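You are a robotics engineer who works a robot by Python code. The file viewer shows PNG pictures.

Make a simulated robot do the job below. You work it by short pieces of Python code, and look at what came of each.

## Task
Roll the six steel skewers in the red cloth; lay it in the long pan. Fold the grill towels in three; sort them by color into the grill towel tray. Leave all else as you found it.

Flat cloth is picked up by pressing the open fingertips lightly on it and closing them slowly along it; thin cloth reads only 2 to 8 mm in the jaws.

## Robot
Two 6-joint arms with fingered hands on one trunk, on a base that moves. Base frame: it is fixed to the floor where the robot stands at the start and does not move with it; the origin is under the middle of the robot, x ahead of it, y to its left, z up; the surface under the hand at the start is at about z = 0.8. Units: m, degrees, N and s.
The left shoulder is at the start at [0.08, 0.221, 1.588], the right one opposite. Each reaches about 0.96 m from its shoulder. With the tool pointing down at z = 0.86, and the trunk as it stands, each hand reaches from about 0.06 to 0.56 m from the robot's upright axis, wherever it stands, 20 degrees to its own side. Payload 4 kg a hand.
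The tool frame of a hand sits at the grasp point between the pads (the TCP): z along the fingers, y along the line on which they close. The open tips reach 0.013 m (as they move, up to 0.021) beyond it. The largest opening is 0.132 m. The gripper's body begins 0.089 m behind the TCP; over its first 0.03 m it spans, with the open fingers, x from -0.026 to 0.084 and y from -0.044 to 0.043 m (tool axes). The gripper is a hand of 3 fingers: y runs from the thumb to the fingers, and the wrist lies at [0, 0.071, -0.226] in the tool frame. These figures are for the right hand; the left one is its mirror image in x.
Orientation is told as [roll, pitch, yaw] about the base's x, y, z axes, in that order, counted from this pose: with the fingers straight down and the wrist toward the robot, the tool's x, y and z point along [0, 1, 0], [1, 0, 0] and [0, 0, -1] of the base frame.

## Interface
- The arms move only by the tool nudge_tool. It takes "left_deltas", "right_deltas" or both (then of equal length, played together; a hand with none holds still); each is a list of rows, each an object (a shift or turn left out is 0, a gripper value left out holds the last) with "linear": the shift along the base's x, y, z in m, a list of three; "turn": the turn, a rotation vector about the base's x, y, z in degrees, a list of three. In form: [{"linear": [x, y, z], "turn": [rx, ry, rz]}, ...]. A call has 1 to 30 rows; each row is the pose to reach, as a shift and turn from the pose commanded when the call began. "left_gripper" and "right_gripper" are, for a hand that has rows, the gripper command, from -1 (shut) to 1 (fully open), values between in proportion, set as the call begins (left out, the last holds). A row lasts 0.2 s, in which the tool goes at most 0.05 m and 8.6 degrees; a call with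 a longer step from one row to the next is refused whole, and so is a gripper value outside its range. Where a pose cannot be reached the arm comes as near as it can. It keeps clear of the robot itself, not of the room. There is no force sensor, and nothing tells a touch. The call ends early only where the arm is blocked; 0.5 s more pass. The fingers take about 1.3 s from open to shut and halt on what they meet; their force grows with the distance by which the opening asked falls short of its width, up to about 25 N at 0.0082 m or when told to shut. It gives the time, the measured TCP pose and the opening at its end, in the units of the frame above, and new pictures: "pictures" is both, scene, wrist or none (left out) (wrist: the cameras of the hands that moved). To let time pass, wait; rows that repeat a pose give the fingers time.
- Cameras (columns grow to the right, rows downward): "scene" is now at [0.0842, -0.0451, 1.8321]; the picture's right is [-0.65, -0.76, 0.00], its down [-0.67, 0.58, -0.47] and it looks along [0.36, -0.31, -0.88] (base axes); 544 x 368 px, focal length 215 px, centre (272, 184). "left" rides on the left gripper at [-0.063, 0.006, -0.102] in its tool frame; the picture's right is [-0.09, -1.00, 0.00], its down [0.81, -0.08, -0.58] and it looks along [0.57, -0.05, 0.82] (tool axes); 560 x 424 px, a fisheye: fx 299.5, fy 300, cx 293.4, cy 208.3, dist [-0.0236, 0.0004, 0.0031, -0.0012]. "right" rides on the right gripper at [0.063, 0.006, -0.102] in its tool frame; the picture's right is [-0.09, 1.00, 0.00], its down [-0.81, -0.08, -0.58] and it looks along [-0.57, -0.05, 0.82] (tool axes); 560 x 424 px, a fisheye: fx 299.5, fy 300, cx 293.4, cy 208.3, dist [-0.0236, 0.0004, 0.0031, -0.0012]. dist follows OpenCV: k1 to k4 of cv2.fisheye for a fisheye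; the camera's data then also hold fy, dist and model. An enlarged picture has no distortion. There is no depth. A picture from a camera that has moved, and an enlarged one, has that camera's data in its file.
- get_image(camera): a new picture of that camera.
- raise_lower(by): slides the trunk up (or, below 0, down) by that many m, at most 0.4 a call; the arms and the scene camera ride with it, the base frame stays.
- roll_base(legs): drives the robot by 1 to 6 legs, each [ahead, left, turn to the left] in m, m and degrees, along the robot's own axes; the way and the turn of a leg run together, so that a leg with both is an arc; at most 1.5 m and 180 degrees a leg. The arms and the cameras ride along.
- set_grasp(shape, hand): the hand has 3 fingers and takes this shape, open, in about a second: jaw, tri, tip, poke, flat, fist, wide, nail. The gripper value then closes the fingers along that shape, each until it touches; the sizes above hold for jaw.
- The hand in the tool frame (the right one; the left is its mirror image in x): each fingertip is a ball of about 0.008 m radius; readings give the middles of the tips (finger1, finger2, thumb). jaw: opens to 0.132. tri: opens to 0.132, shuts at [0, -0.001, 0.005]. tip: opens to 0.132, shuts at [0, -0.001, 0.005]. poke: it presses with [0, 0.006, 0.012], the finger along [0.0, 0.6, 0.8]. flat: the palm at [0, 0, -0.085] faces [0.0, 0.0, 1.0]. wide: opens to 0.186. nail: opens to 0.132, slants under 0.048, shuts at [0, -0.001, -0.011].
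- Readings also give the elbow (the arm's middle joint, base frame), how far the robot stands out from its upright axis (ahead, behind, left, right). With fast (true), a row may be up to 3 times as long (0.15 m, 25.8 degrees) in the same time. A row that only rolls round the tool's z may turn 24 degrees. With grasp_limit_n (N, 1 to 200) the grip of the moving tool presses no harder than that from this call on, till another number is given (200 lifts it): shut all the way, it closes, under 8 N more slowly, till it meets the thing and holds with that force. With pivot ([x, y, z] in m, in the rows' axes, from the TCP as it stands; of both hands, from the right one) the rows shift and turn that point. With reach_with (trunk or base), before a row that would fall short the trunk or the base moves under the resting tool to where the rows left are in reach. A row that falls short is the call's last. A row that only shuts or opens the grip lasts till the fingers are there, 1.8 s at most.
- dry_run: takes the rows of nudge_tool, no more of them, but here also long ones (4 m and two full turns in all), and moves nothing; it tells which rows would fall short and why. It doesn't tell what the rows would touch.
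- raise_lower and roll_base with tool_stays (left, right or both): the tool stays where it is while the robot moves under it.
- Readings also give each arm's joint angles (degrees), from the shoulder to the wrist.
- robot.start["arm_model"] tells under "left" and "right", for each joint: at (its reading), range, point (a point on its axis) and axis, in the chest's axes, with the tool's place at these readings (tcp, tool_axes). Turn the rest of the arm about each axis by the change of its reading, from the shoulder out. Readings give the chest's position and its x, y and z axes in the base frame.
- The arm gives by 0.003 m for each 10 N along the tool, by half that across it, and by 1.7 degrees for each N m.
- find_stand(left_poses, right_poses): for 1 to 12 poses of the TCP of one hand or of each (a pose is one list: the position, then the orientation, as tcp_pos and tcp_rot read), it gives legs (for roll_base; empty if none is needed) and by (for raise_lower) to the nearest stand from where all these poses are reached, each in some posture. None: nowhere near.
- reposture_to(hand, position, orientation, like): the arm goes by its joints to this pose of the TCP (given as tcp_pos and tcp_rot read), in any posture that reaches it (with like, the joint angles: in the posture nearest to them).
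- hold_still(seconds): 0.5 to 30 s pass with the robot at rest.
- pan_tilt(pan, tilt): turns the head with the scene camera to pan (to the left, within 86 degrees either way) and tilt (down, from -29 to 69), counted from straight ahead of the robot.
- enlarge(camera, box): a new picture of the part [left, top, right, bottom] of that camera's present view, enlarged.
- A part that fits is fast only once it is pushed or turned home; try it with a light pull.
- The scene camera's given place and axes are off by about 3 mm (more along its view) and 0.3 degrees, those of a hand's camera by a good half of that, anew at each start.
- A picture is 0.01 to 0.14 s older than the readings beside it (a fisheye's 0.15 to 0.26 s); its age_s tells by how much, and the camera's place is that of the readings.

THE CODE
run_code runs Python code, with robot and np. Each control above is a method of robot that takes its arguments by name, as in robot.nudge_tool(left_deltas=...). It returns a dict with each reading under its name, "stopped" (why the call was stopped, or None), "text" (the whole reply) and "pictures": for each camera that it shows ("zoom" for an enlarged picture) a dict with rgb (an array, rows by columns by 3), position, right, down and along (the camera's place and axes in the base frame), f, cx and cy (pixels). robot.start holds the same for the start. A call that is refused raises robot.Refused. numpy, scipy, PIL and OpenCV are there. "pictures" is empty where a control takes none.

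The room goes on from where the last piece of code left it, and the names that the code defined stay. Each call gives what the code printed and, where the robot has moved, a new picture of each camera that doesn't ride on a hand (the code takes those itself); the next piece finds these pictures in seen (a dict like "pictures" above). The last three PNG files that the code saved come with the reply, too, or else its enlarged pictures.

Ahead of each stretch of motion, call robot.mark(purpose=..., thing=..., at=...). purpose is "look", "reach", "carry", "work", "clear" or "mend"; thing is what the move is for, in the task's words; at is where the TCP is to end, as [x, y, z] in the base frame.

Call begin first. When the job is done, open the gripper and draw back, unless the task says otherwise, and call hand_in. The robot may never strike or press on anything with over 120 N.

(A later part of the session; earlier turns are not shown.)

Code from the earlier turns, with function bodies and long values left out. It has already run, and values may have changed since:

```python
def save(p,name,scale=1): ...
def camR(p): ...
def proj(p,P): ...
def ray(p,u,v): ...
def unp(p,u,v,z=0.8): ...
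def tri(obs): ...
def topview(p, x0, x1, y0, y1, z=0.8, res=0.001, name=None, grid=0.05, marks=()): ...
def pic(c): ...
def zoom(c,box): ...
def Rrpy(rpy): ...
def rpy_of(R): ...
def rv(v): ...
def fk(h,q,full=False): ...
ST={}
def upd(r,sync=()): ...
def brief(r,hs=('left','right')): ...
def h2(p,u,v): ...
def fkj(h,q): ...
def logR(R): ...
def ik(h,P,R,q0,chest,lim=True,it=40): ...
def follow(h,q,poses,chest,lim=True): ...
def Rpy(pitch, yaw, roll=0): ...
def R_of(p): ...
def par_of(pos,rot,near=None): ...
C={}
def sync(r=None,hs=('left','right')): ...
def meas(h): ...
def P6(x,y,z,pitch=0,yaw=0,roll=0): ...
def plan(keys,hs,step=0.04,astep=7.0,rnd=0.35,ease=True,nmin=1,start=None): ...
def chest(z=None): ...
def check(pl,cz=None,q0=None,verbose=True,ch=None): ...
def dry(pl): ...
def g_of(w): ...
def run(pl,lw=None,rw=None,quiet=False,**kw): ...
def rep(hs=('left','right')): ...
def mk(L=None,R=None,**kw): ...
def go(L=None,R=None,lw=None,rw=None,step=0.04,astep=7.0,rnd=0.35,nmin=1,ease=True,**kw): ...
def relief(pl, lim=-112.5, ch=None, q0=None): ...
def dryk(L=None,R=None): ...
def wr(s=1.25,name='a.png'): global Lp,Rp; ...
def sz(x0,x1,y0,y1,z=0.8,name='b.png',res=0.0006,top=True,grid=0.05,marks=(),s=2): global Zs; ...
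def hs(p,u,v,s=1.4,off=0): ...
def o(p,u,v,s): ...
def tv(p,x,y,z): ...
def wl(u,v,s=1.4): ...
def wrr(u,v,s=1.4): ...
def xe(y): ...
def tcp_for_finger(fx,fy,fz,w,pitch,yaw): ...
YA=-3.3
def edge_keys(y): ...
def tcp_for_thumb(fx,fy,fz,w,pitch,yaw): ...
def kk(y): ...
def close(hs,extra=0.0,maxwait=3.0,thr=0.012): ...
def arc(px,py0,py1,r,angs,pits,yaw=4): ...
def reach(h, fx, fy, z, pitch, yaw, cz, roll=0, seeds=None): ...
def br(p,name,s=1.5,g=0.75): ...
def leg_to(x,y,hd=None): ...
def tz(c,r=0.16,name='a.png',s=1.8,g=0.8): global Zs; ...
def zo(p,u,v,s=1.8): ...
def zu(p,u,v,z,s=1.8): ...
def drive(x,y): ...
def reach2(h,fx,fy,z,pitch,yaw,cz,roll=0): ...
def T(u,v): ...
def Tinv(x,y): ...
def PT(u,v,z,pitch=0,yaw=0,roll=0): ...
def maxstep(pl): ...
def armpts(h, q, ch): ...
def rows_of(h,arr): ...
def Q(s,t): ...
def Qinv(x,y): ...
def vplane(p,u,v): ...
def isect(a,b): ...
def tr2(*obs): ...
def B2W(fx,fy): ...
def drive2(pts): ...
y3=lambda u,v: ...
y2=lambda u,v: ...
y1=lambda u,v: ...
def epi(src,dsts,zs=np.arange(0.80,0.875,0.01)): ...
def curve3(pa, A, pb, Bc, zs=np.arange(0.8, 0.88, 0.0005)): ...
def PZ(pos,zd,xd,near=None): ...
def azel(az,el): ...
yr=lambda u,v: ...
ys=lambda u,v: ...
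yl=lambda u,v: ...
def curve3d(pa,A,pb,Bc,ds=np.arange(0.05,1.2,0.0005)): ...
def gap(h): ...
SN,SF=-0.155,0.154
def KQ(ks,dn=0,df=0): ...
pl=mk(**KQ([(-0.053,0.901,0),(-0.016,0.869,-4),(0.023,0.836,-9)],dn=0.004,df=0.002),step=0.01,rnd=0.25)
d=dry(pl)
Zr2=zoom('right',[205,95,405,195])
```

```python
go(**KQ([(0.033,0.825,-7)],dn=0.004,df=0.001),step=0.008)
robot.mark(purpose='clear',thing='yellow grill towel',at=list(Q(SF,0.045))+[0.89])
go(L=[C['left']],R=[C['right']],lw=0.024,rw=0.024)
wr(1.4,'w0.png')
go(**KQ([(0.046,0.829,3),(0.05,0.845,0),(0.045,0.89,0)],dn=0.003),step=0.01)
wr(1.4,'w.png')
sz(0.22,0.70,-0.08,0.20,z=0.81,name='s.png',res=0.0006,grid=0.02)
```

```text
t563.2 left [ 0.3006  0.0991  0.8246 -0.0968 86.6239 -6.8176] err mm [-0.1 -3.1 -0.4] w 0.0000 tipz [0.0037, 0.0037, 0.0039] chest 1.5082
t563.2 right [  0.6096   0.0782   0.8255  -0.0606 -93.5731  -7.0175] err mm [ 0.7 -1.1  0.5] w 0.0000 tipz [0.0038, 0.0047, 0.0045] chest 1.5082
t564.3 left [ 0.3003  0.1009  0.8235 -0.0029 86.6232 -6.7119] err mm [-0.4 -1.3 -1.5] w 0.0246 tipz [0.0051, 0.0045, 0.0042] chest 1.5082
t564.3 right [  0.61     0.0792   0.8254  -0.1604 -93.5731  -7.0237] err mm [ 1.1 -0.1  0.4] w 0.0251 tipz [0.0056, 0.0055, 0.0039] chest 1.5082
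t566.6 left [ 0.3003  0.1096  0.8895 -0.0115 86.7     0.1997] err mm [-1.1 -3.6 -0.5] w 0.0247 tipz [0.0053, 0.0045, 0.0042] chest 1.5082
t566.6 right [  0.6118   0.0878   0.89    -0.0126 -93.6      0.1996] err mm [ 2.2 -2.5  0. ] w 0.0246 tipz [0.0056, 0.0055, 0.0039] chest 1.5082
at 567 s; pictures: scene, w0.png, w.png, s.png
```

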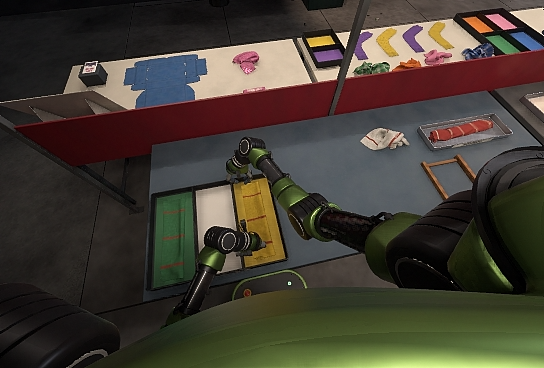

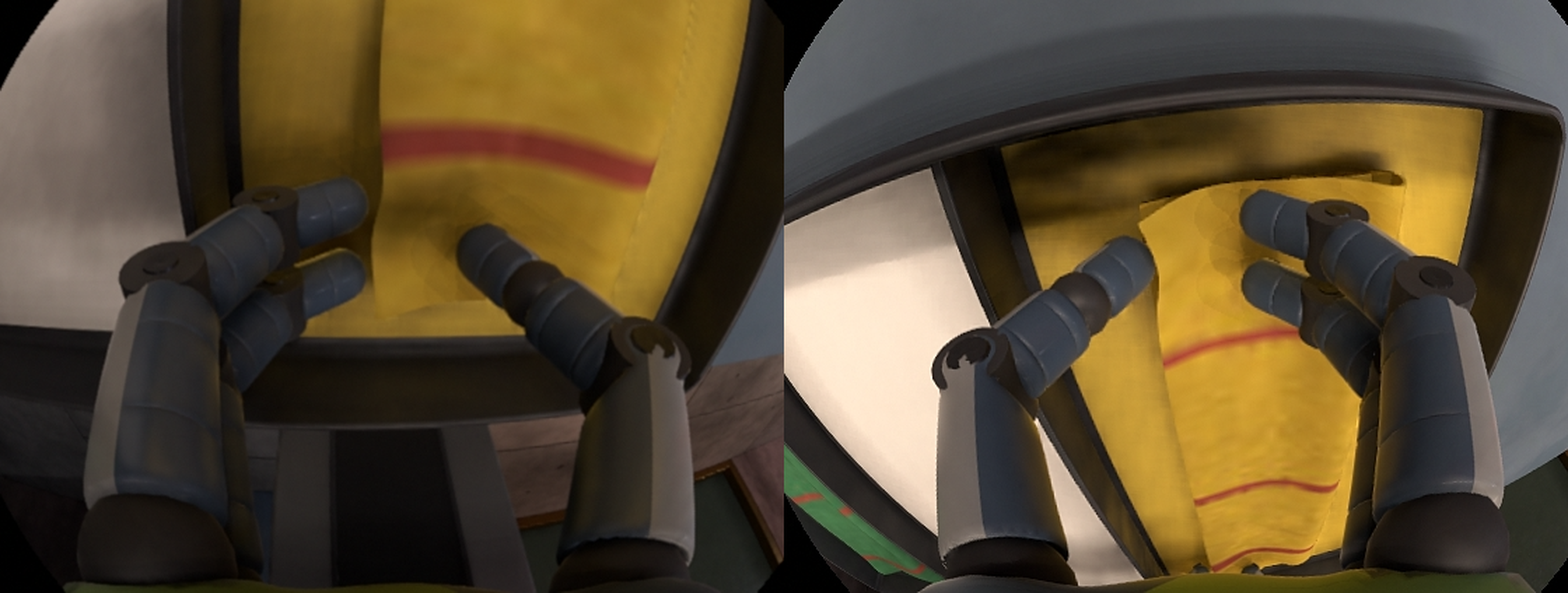

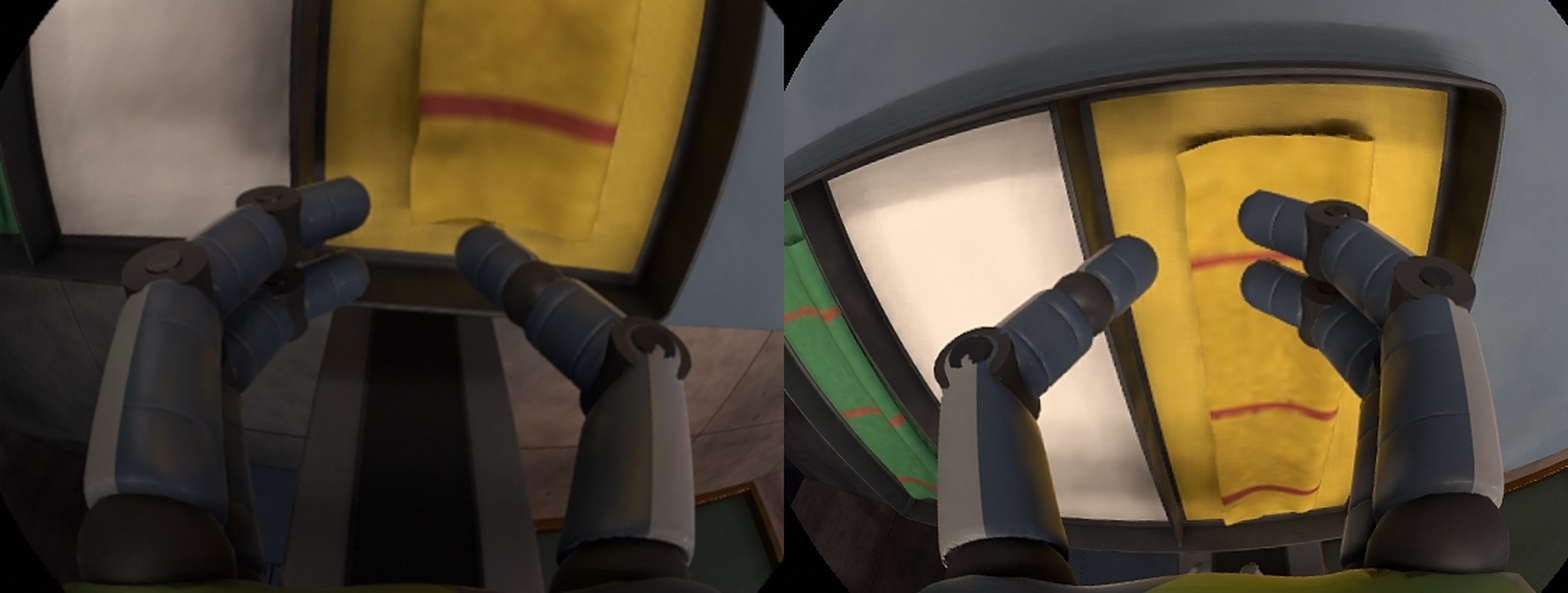

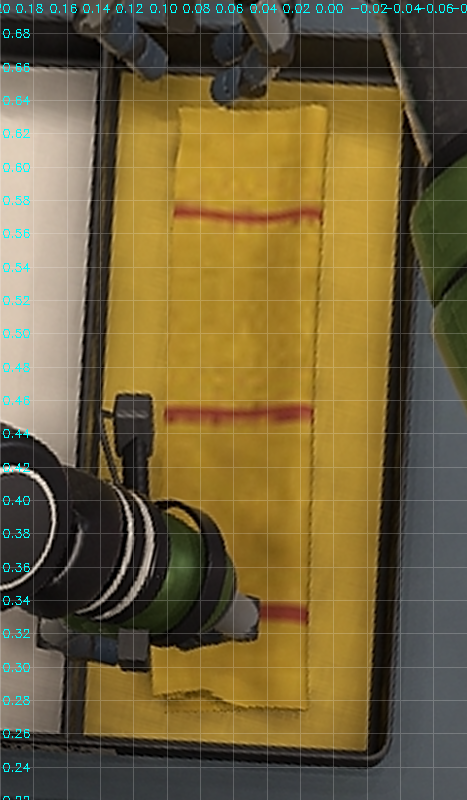

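```python
ca,sa=np.cos(np.radians(YA)),np.sin(np.radians(YA))
prr=PZ([*B2W(0.45,-0.24),1.03],azel(45,-20),[0,0,1])
pll=PZ([*B2W(0.58,0.12),0.97],azel(-30,-45),np.cross([0,0,1],azel(-30,0))); print(pll,prr)
pl=mk(L=[P6(0.33,0.15,0.93,-15,65),P6(0.50,0.20,0.96,-38,15,-10),pll],R=[P6(0.60,0.04,0.94,-3,-90),P6(0.55,-0.14,1.0,-25,-65,28),prr],step=0.045,astep=7.8)
pl=relief(pl,-113.5); check(pl); print(maxstep(pl)); d=dry(pl); print(d); assert 'short' not in d
robot.mark(purpose='reach',thing='white grill towel',at=[0.58,-0.63,0.97])
run(pl,lw=0.035,rw=0.04)
drive(0.025,-0.72)
wr(1.4,'w.png')
Zw3=tz((0.73,-0.73),0.12,'a.png',g=1.2)
```

```text
[  0.6151   0.1844   0.97   -37.7612 -39.2315 -26.5651] [  0.4671  -0.1686   1.03   -41.6411 -18.8817  62.7637]
left n 17 bad [] min [ -30.  -26.    0.   99.    2. -104.  -19.] max [ -7.   5.   0. 122.  36. -73. 110.] maxstep 10.0
right n 17 bad [] min [ -18.  -12.    0.   63.   39. -113.   -1.] max [ 41.  24.   0. 101.  75. -75. 102.] maxstep 11.0
(np.float64(10.2), np.float64(0.029))
every row is in reach
left fingertips at the last pose, as now bent (base frame): [[0.624, 0.163, 0.981], [0.636, 0.183, 0.981], [0.605, 0.188, 0.953]]
right fingertips at the last pose, as now bent (base frame): [[0.485, -0.182, 1.042], [0.48, -0.187, 1.019], [0.461, -0.15, 1.027]]
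Traceback (most recent call last):
  File "code179", line 7, in <module>
    run(pl,lw=0.035,rw=0.04)
    ~~~^^^^^^^^^^^^^^^^^^^^^
  File "code10", line 68, in run
    r=robot.nudge_tool(**a,**kw); upd(r)
Refused: row 12 steps farther than a row can; nothing moved
at 567 s; pictures: scene
```

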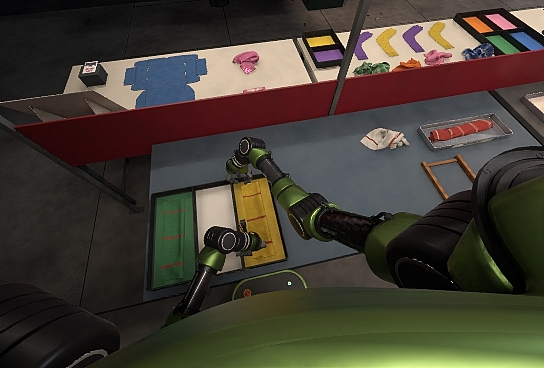

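```python
prr=PZ([*B2W(0.45,-0.19),1.03],azel(35,-20),[0,0,1])
pl=mk(L=[P6(0.33,0.15,0.93,-15,65),P6(0.50,0.20,0.96,-38,15,-10),pll],R=[P6(0.60,0.04,0.94,-3,-90),P6(0.55,-0.10,1.0,-30,-65,25),prr],step=0.045,astep=7.8)
pl=relief(pl,-113.5); check(pl); print(maxstep(pl)); assert maxstep(pl)[0]<8.5; d=dry(pl); assert 'short' not in d
run(pl,lw=0.035,rw=0.04)
drive(0.025,-0.72)
wr(1.4,'w.png')
Zw3=tz((0.73,-0.73),0.12,'a.png',g=1.2)
```

```text
left n 17 bad [] min [ -30.  -26.    0.   99.    2. -104.  -19.] max [ -7.   5.   0. 122.  36. -73. 110.] maxstep 10.0
right n 17 bad [] min [ -18.  -13.    0.   63.   39. -111.    9.] max [ 32.  24.   0. 105.  74. -75. 102.] maxstep 8.0
(np.float64(7.7), np.float64(0.027))
t570.7 left [  0.6139   0.1825   0.9725 -37.5711 -39.4107 -26.8582] err mm [-1.2 -1.9  2.5] w 0.0350 tipz [0.0047, 0.0043, 0.004] chest 1.5078
t570.7 right [  0.4695  -0.1209   1.0294 -50.3008 -26.1093  57.6259] err mm [-0.1 -2.3 -0.6] w 0.0399 tipz [0.0048, 0.0052, 0.0038] chest 1.5078
base [0.0179, -0.7099, -3.4] dt 4.6
t575.3 left [  0.606   -0.6189   0.9722 -37.7838 -39.1217 -26.7314] err mm [0. 0. 0.] w 0.0350 tipz [0.0047, 0.0043, 0.004] chest 1.5069
t575.3 right [  0.4593  -0.9203   1.0288 -50.2125 -26.3251  57.3452] err mm [0. 0. 0.] w 0.0399 tipz [0.0048, 0.0052, 0.0038] chest 1.5069
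at 575 s; pictures: scene, w.png, a.png
```

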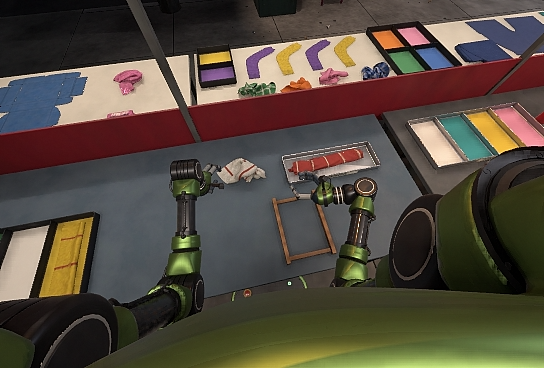

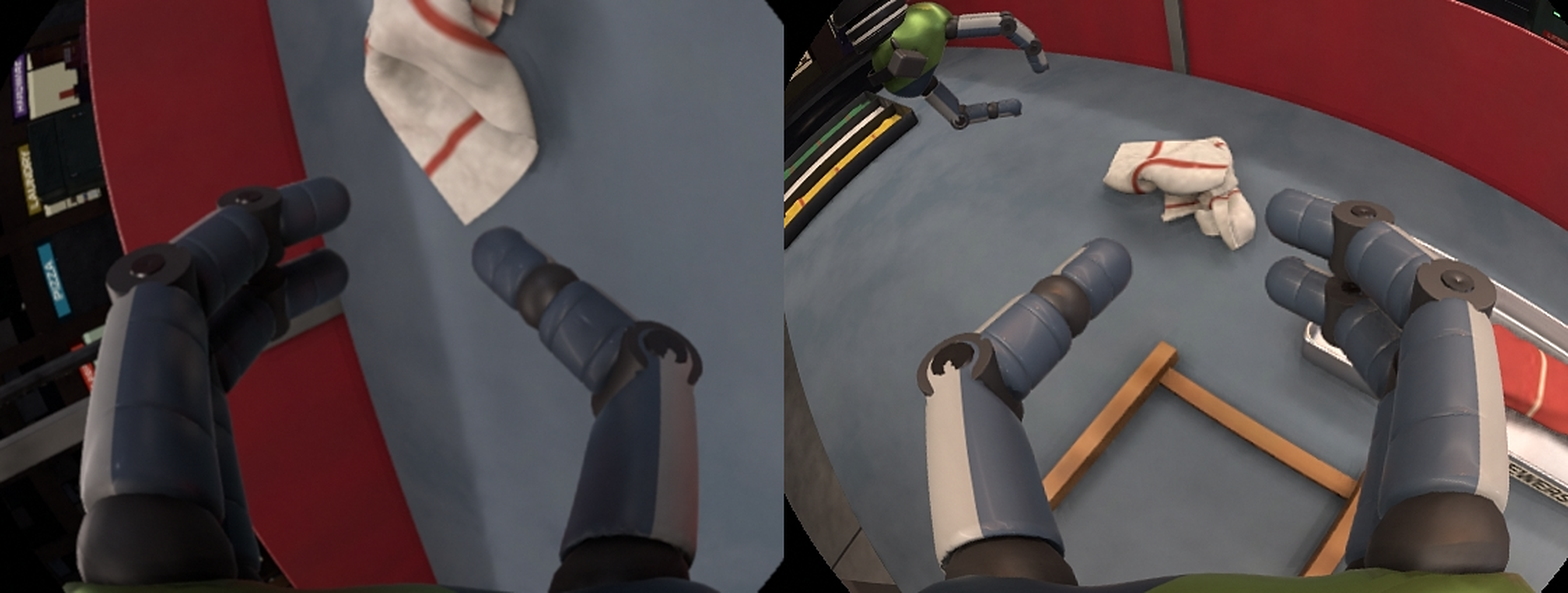

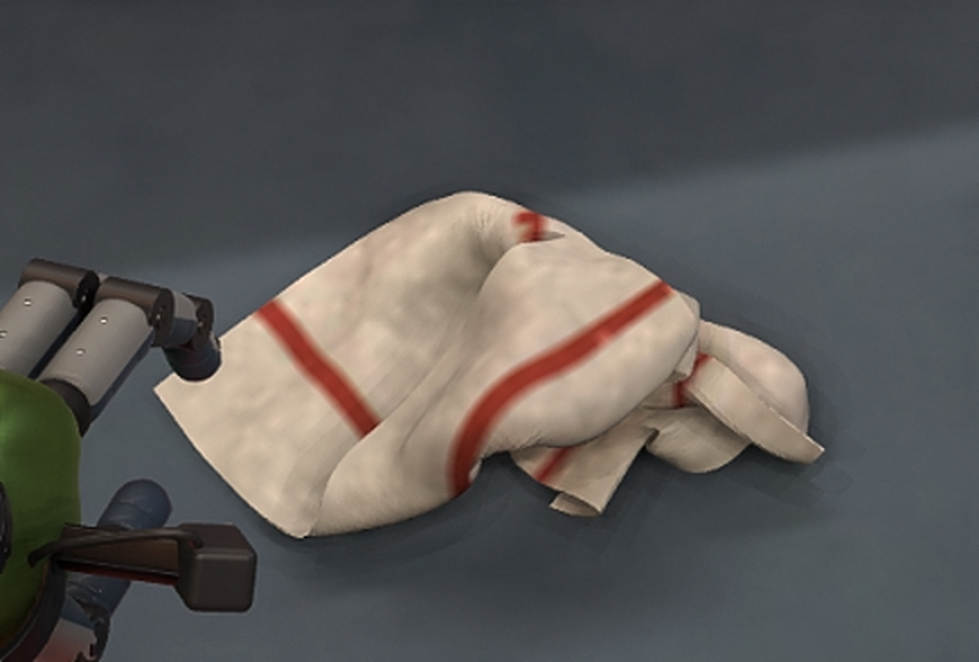

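```python
Wl=zoom('left',[245,0,400,170]); br(Wl,'a.png',1.8,1.1)
Wr=zoom('right',[220,85,345,185]); br(Wr,'b.png',1.8,1.1)
Zw3=tz((0.72,-0.72),0.07,'c.png',g=1.3,s=2)
```

```text
at 575 s; pictures: a.png, b.png, c.png
```

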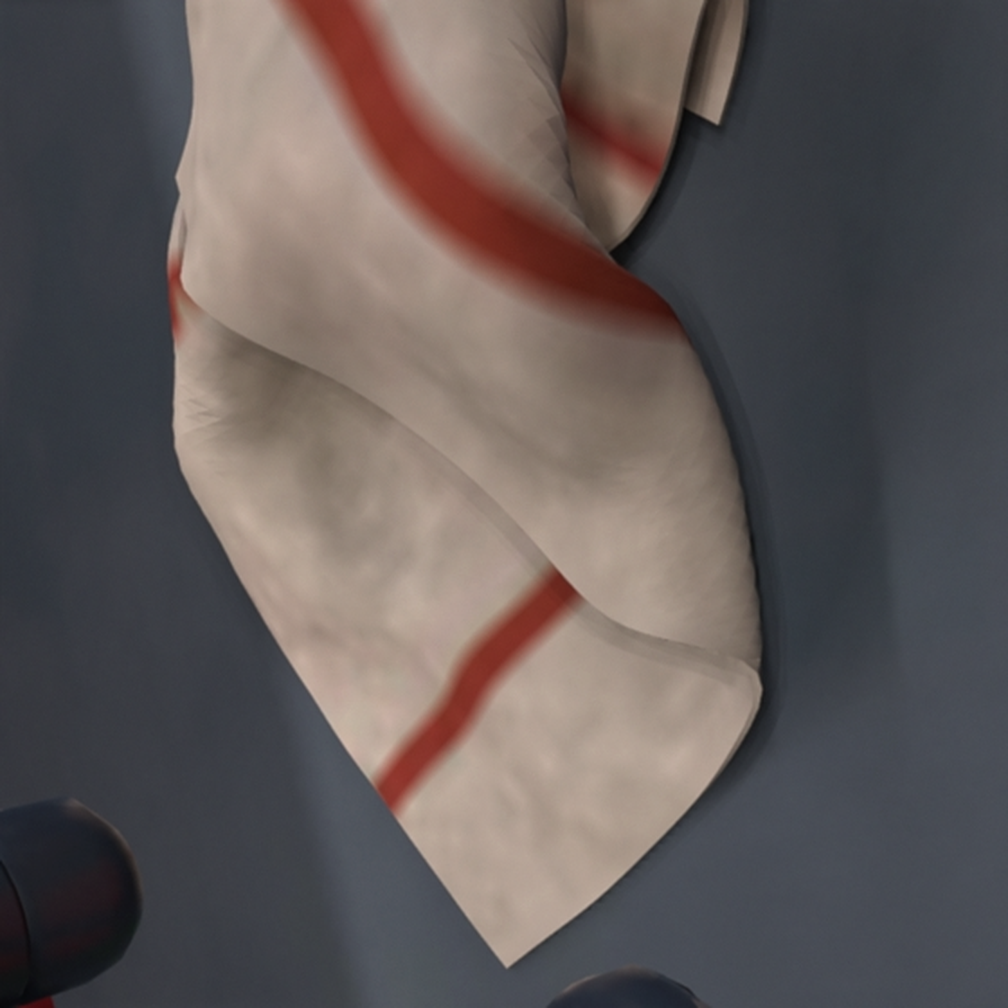

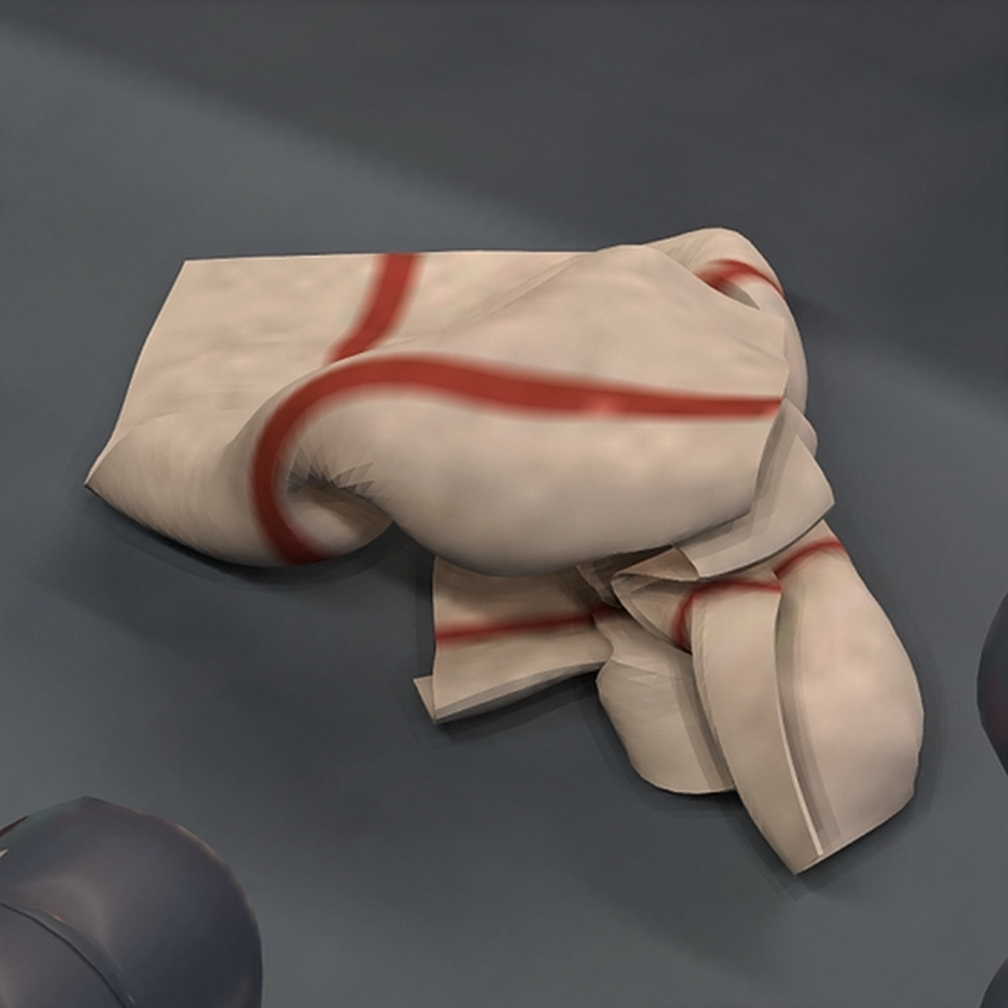

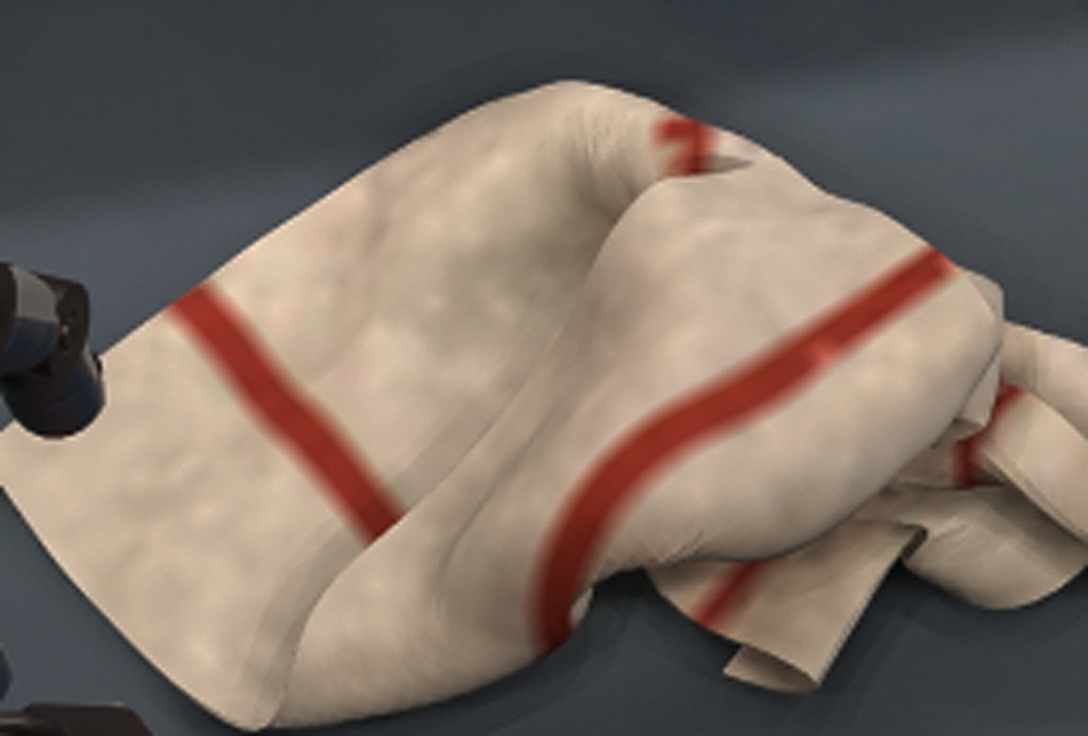

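```python
al=lambda u,v: zo(Wl,u,v,1.8); ar=lambda u,v: zo(Wr,u,v,1.8); a3=lambda u,v: zo(Zw3,u,v,2)
print('c2',tr2(al(177,178),ar(785,320),a3(757,163)),tr2(al(177,178),ar(785,320)))
print('edge'); E=curve3d(al,[(600,620),(520,535),(450,470),(380,410),(300,365),(240,333),(190,300)],ar,[(240,410),(340,358),(430,328),(520,292),(580,260),(620,247),(645,246),(690,270),(730,302),(785,320)],ds=np.arange(0.15,0.4,0.0003))
print('edge via scene'); E=curve3d(a3,[(400,520),(470,455),(540,370),(580,290),(610,230),(655,185),(700,175)],al,[(760,680),(600,620),(520,535),(450,470),(380,410),(300,365),(240,333),(190,300),(180,275),(190,215),(177,178)],ds=np.arange(0.9,1.25,0.0003))
print('stripe end',tr2(ar(780,405),a3(945,255)))
print('far ridge top',tr2(ar(722,228),a3(570,82)))
print('mid stripe on far ridge',tr2(ar(725,272),a3(680,135),al(175,290)))
```

```text
c2 (array([ 0.731, -0.771,  0.843]), array([12.2,  2.6, 11.8])) (array([ 0.728, -0.772,  0.844]), array([3. , 3.2]))
edge
(600, 620) [ 0.6697 -0.6673  0.8199] 16.1
(520, 535) [ 0.6714 -0.6842  0.8363] 0.4
(450, 470) [ 0.6768 -0.6977  0.8447] 0.6
(380, 410) [ 0.6851 -0.7112  0.8497] 0.3
(300, 365) [ 0.6979 -0.7243  0.8534] 0.2
(240, 333) [ 0.7066 -0.7335  0.8574] 0.4
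(190, 300) [ 0.7138 -0.7423  0.8607] 0.2
edge via scene
(400, 520) [ 0.6349 -0.6877  0.906 ] 0.2
(470, 455) [ 0.6606 -0.7016  0.8812] 0.2
(540, 370) [ 0.6534 -0.7181  0.9154] 0.2
(580, 290) [ 0.6881 -0.7285  0.8854] 1.2
(610, 230) [ 0.7103 -0.7368  0.87  ] 15.6
(655, 185) [ 0.7316 -0.7477  0.8505] 15.5
(700, 175) [ 0.743  -0.7573  0.8339] 1.7
stripe end (array([ 0.689, -0.797,  0.863]), array([8.9, 7.2]))
far ridge top (array([ 0.769, -0.735,  0.832]), array([9.7, 9. ]))
mid stripe on far ridge (array([ 0.739, -0.755,  0.845]), array([ 7.4, 14.3, 10.4]))
at 575 s; pictures: none, as the robot has not moved
```

```python
c1,e=tri([al(507,968),ar(186,261)]); print(c1,e)
se=unp(*al(640,850),0.803); le=unp(*al(385,795),0.803); print(se,le)
c1=unp(*al(507,968),0.802); es=(se-c1)[:2]; es/=np.linalg.norm(es); el_=(le-c1)[:2]; el_/=np.linalg.norm(el_); print(c1,np.degrees(np.arctan2(es[1],es[0])),np.degrees(np.arctan2(el_[1],el_[0])))
g=c1[:2]+0.025*es+0.025*el_; print(g)
for cz in (1.38,1.41,1.44):
    print(cz,[(yw,round(ik('left',[*g,0.812],Rpy(0,yw),[-10,35,0,40,40,-70,110],chest(cz))[1],4)) for yw in (95,105,115,125)])
print(ik('left',[*g,0.965],Rpy(0,115),[-10,35,0,40,40,-70,110],chest()))
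for yw in (120,135,150): 
    for p in (0,-20): print(yw,p,ik('left',[0.60,-0.66,1.22],Rpy(p,yw),[-10,25,0,90,40,-90,130],chest(),lim=False)[0].round())
```

```text
[ 0.7288 -0.602   0.8037] [2.7356688904329465, 2.877934787006921]
[ 0.6836 -0.6221  0.803 ] [ 0.7533 -0.6499  0.803 ]
[ 0.7288 -0.6017  0.802 ] -155.66762433767326 -63.131631977673415
[ 0.7173 -0.6343]
1.38 [(95, np.float64(0.0)), (105, np.float64(0.0)), (115, np.float64(0.0)), (125, np.float64(0.0))]
1.41 [(95, np.float64(0.0)), (105, np.float64(0.0)), (115, np.float64(0.0)), (125, np.float64(0.0))]
1.44 [(95, np.float64(0.013)), (105, np.float64(0.0002)), (115, np.float64(0.0)), (125, np.float64(0.0))]
(array([ -4.3474,  33.8217,   0.    ,  57.9275,  34.7572, -71.2181, 117.3856]), np.float64(7.665423414144905e-06))
120 0 [ -10.   30.    0.  110.   30. -109.  151.]
120 -20 [-12.  20.   0. 124.  23. -95. 141.]
135 0 [ -12.   29.    0.  113.   19. -105.  161.]
135 -20 [-15.  18.   0. 126.  13. -89. 154.]
150 0 [ -14.   29.    0.  114.    8. -103.  172.]
150 -20 [-17.  17.   0. 126.   1. -85. 167.]
at 575 s; pictures: none, as the robot has not moved
```

```python
g=c1[:2]+0.025*es+0.026*el_
pl=mk(L=[P6(0.66,-0.60,0.96,-30,35,-10),P6(*g,0.94,0,115,0)],step=0.04,astep=8); pl=relief(pl,-113.5); check(pl); print(maxstep(pl)); assert maxstep(pl)[0]<8.55; d=dry(pl); assert 'short' not in d
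robot.mark(purpose='reach',thing='white grill towel: corner',at=[*g,0.813])
run(pl,lw=0.024)
upd(robot.raise_lower(by=-0.08)); sync(); rep()
wr(1.4,'w0.png')
a=topview(Lp,0.64,0.80,-0.72,-0.56,z=0.803,res=0.0003,name='a.png',grid=0.02,marks=[g])
```

```text
left n 20 bad [] min [  -6.    6.    0.   52.    4. -106.  -16.] max [  0.  35.   0.  98.  43. -67. 115.] maxstep 8.0
(np.float64(7.9), np.float64(0.007))
t579.8 left [  0.7172  -0.6354   0.9398   0.0069 114.7998  -0.2235] err mm [-0.6 -0.2 -0.2] w 0.0237 tipz [0.0049, 0.0057, 0.0041] chest 1.5073
t581.4 left [  0.7187  -0.6351   0.8602  -0.1258 114.7997  -0.2723] err mm [0. 0. 0.] w 0.0237 tipz [0.0049, 0.0057, 0.0041] chest 1.4277
t581.4 right [  0.4617  -0.9209   0.9492 -50.2125 -26.3251  57.3452] err mm [0. 0. 0.] w 0.0399 tipz [0.0048, 0.0052, 0.0038] chest 1.4277
at 581 s; pictures: scene, w0.png, a.png
```

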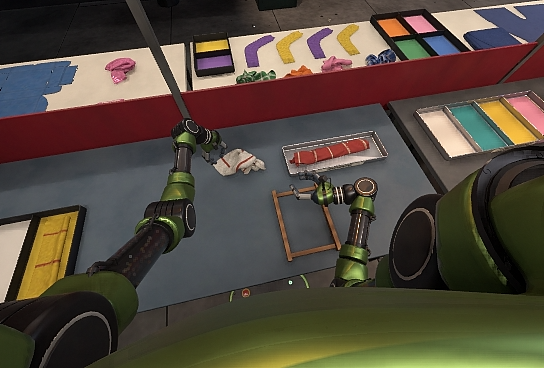

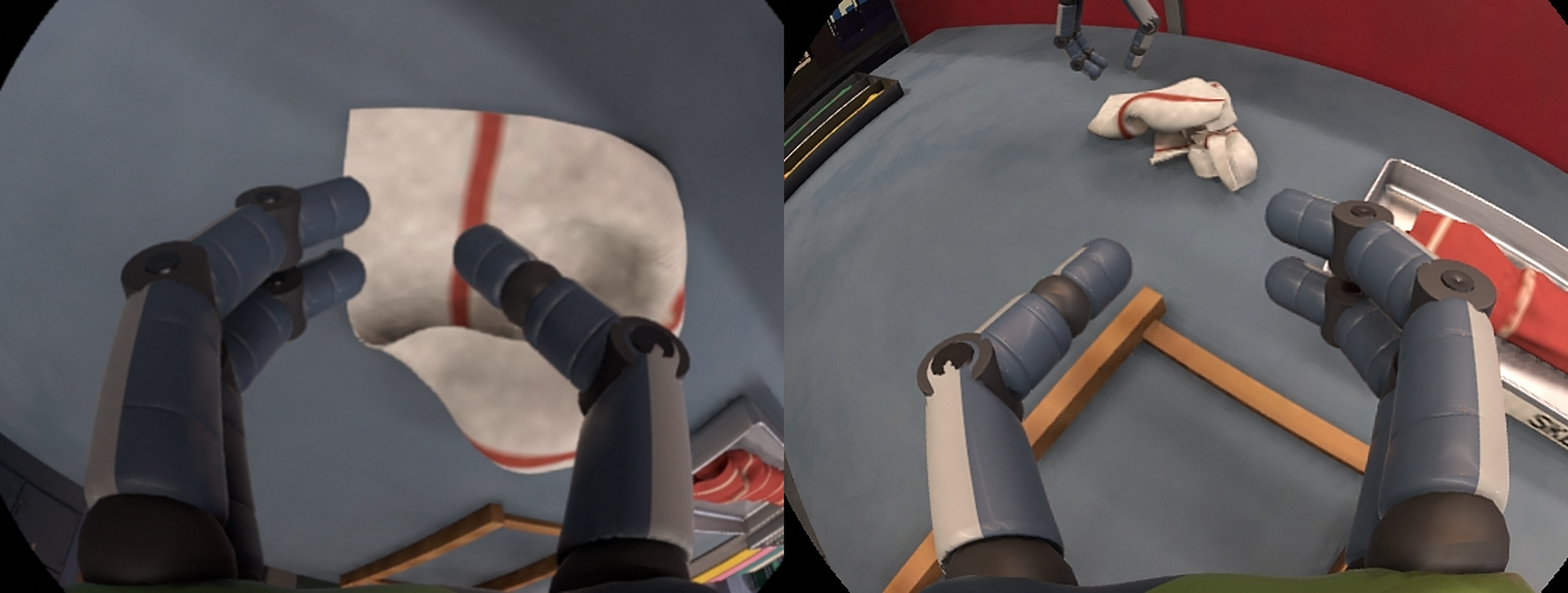

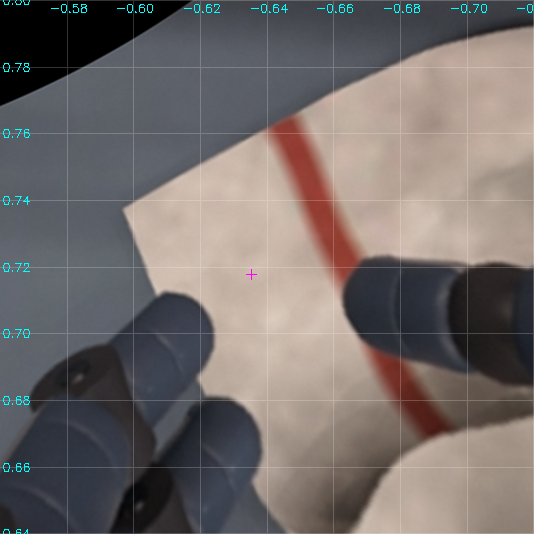

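```python
go(L=[P6(0.7256,-0.630,0.83,0,115),P6(0.7256,-0.630,0.8128,0,115)],step=0.015)
close(['left']); 
wr(1.4,'w.png')
```

```text
t583.1 left [  0.7252  -0.6305   0.816    0.0373 115.1996   0.314 ] err mm [-0.4 -0.5  3.2] w 0.0240 tipz [0.0049, 0.0052, 0.0041] chest 1.4277
left t584.6 w 0.0002 finger-thumb gaps mm [14.6 13. ] thumb [ 0.0003 -0.0072  0.0051]
at 585 s; pictures: scene, w.png
```

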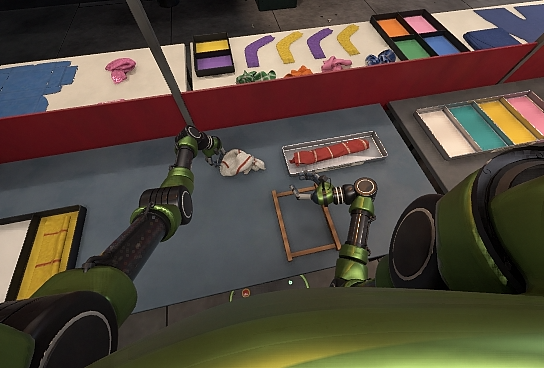

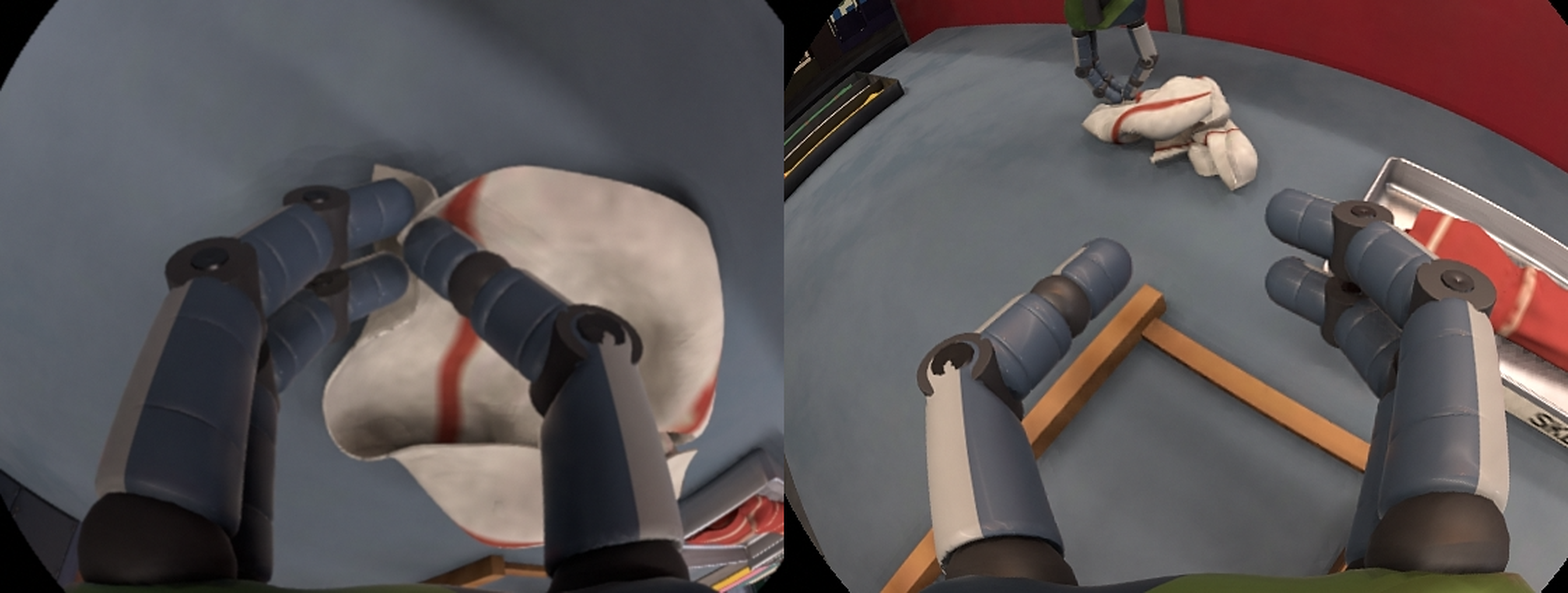

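```python
robot.mark(purpose='work',thing='white grill towel: spread it',at=[0.60,-0.69,1.26])
upd(robot.raise_lower(by=0.08)); sync()
pl=mk(L=[P6(0.69,-0.67,1.08,-4,122),P6(0.60,-0.69,1.26,-14,135)],step=0.035); pl=relief(pl,-113.5); check(pl); d=dry(pl); assert 'short' not in d
run(pl)
upd(robot.hold_still(seconds=1.0))
print(ST['left_fingertips'])
wr(1.4,'w.png')
Zs=sz(0.52,0.70,-0.82,-0.56,z=1.05,name='s.png',top=False)
```

```text
left n 13 bad [] min [-17.  25.   0.  44.  12. -99. 110.] max [ -4.  37.   0. 122.  38. -61. 159.] maxstep 12.0
t589.7 left [  0.5999  -0.6897   1.2614 -13.7563 135.0482   0.123 ] err mm [-0.1  0.3  1.4] w 0.0002 tipz [0.0055, 0.0043, 0.0036] chest 1.5075
[[-0.0114, 0.0049, 0.0055], [0.0122, 0.0004, 0.0043], [0.0, -0.004, 0.0036]]
at 592 s; pictures: scene, w.png, s.png
```

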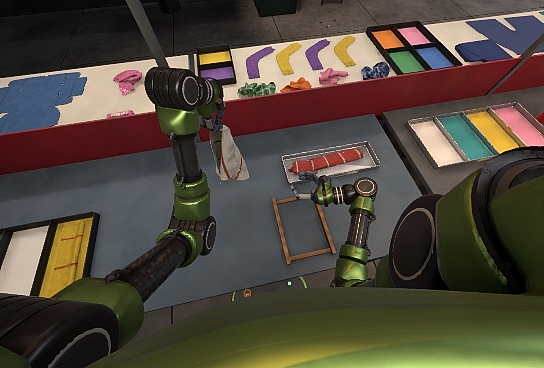

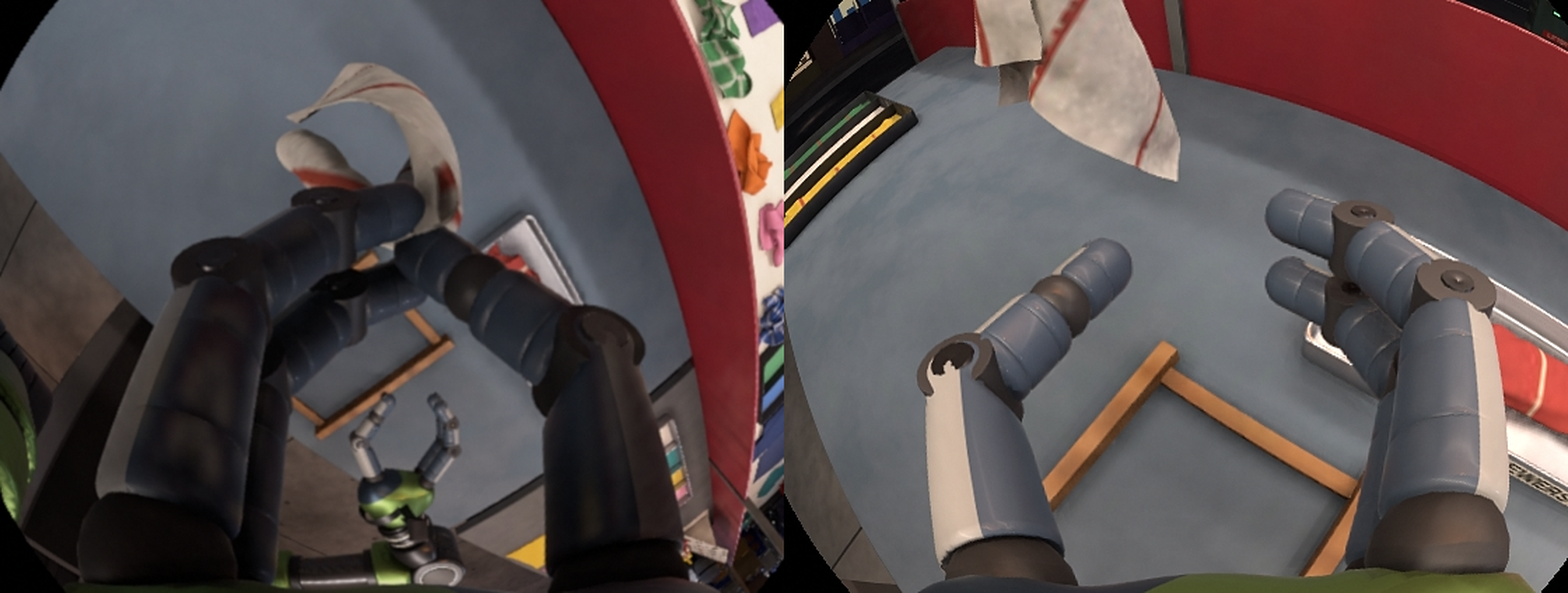

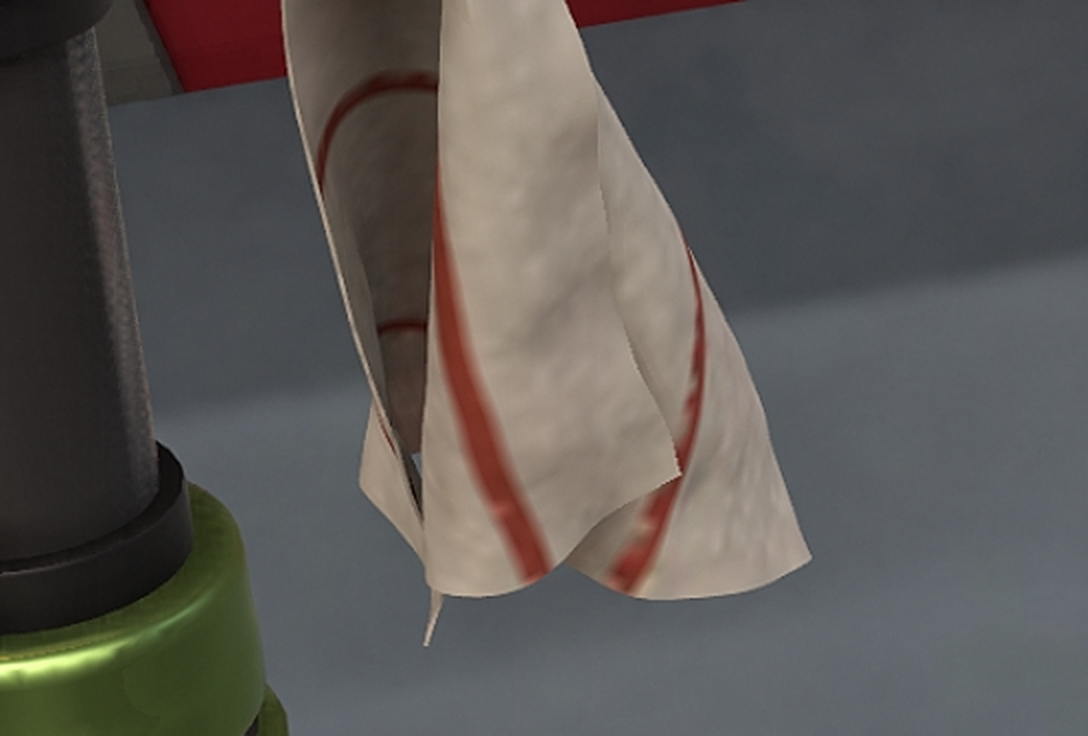

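```python
import inspect
rep()
S=pic('scene'); br(S,'s.png',2,0.8)
wr(1.4,'a.png')
print(C, ST['left_fingertips'], ST['left_gripper_width'], ST['right_gripper_width'])
```

```text
t590.8 left [  0.5995  -0.6899   1.2616 -13.7557 135.2541   0.172 ] err mm [-0.5  0.1  1.6] w 0.0002 tipz [0.0055, 0.0043, 0.0036] chest 1.5076
t590.8 right [  0.4613  -0.9228   1.0293 -50.2125 -26.3251  57.3452] err mm [ 1.1 -0.8  1.3] w 0.0399 tipz [0.0048, 0.0052, 0.0038] chest 1.5076
{'left': array([  0.6 ,  -0.69,   1.26, -14.  , 135.  ,   0.  ]), 'right': array([  0.4602,  -0.922 ,   1.028 , -50.2125, -26.3251,  57.3452])} [[-0.0114, 0.0049, 0.0055], [0.0122, 0.0004, 0.0043], [0.0, -0.004, 0.0036]] 0.0002 0.0399
at 595 s; pictures: s.png, a.png
```

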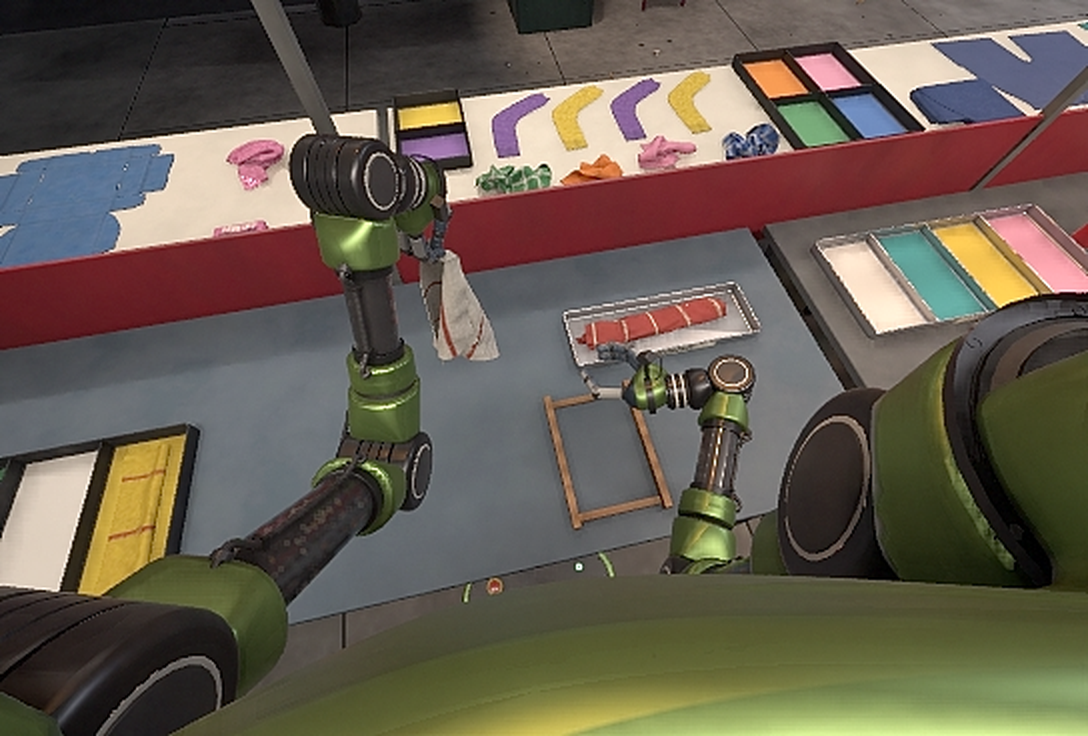

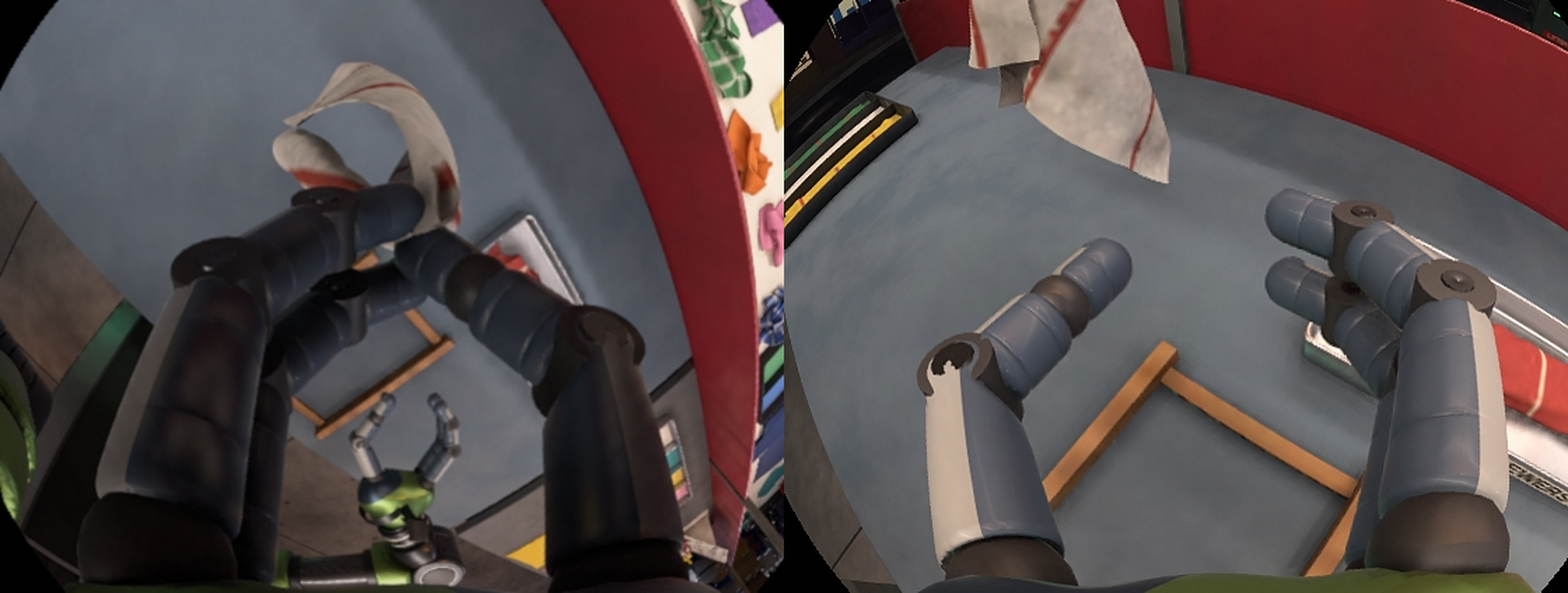

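```python
Zs=zoom('scene',[185,110,275,190]); br(Zs,'a.png',2,0.8)
Zr=zoom('right',[110,0,310,150]); br(Zr,'b.png',2,0.8)
Zl=zoom('left',[170,20,370,190]); br(Zl,'c.png',2,0.7)
print(Zs['rgb'].shape,Zr['rgb'].shape,Zl['rgb'].shape)
```

```text
(368, 544, 3) (560, 560, 3) (560, 560, 3)
at 595 s; pictures: a.png, b.png, c.png
```

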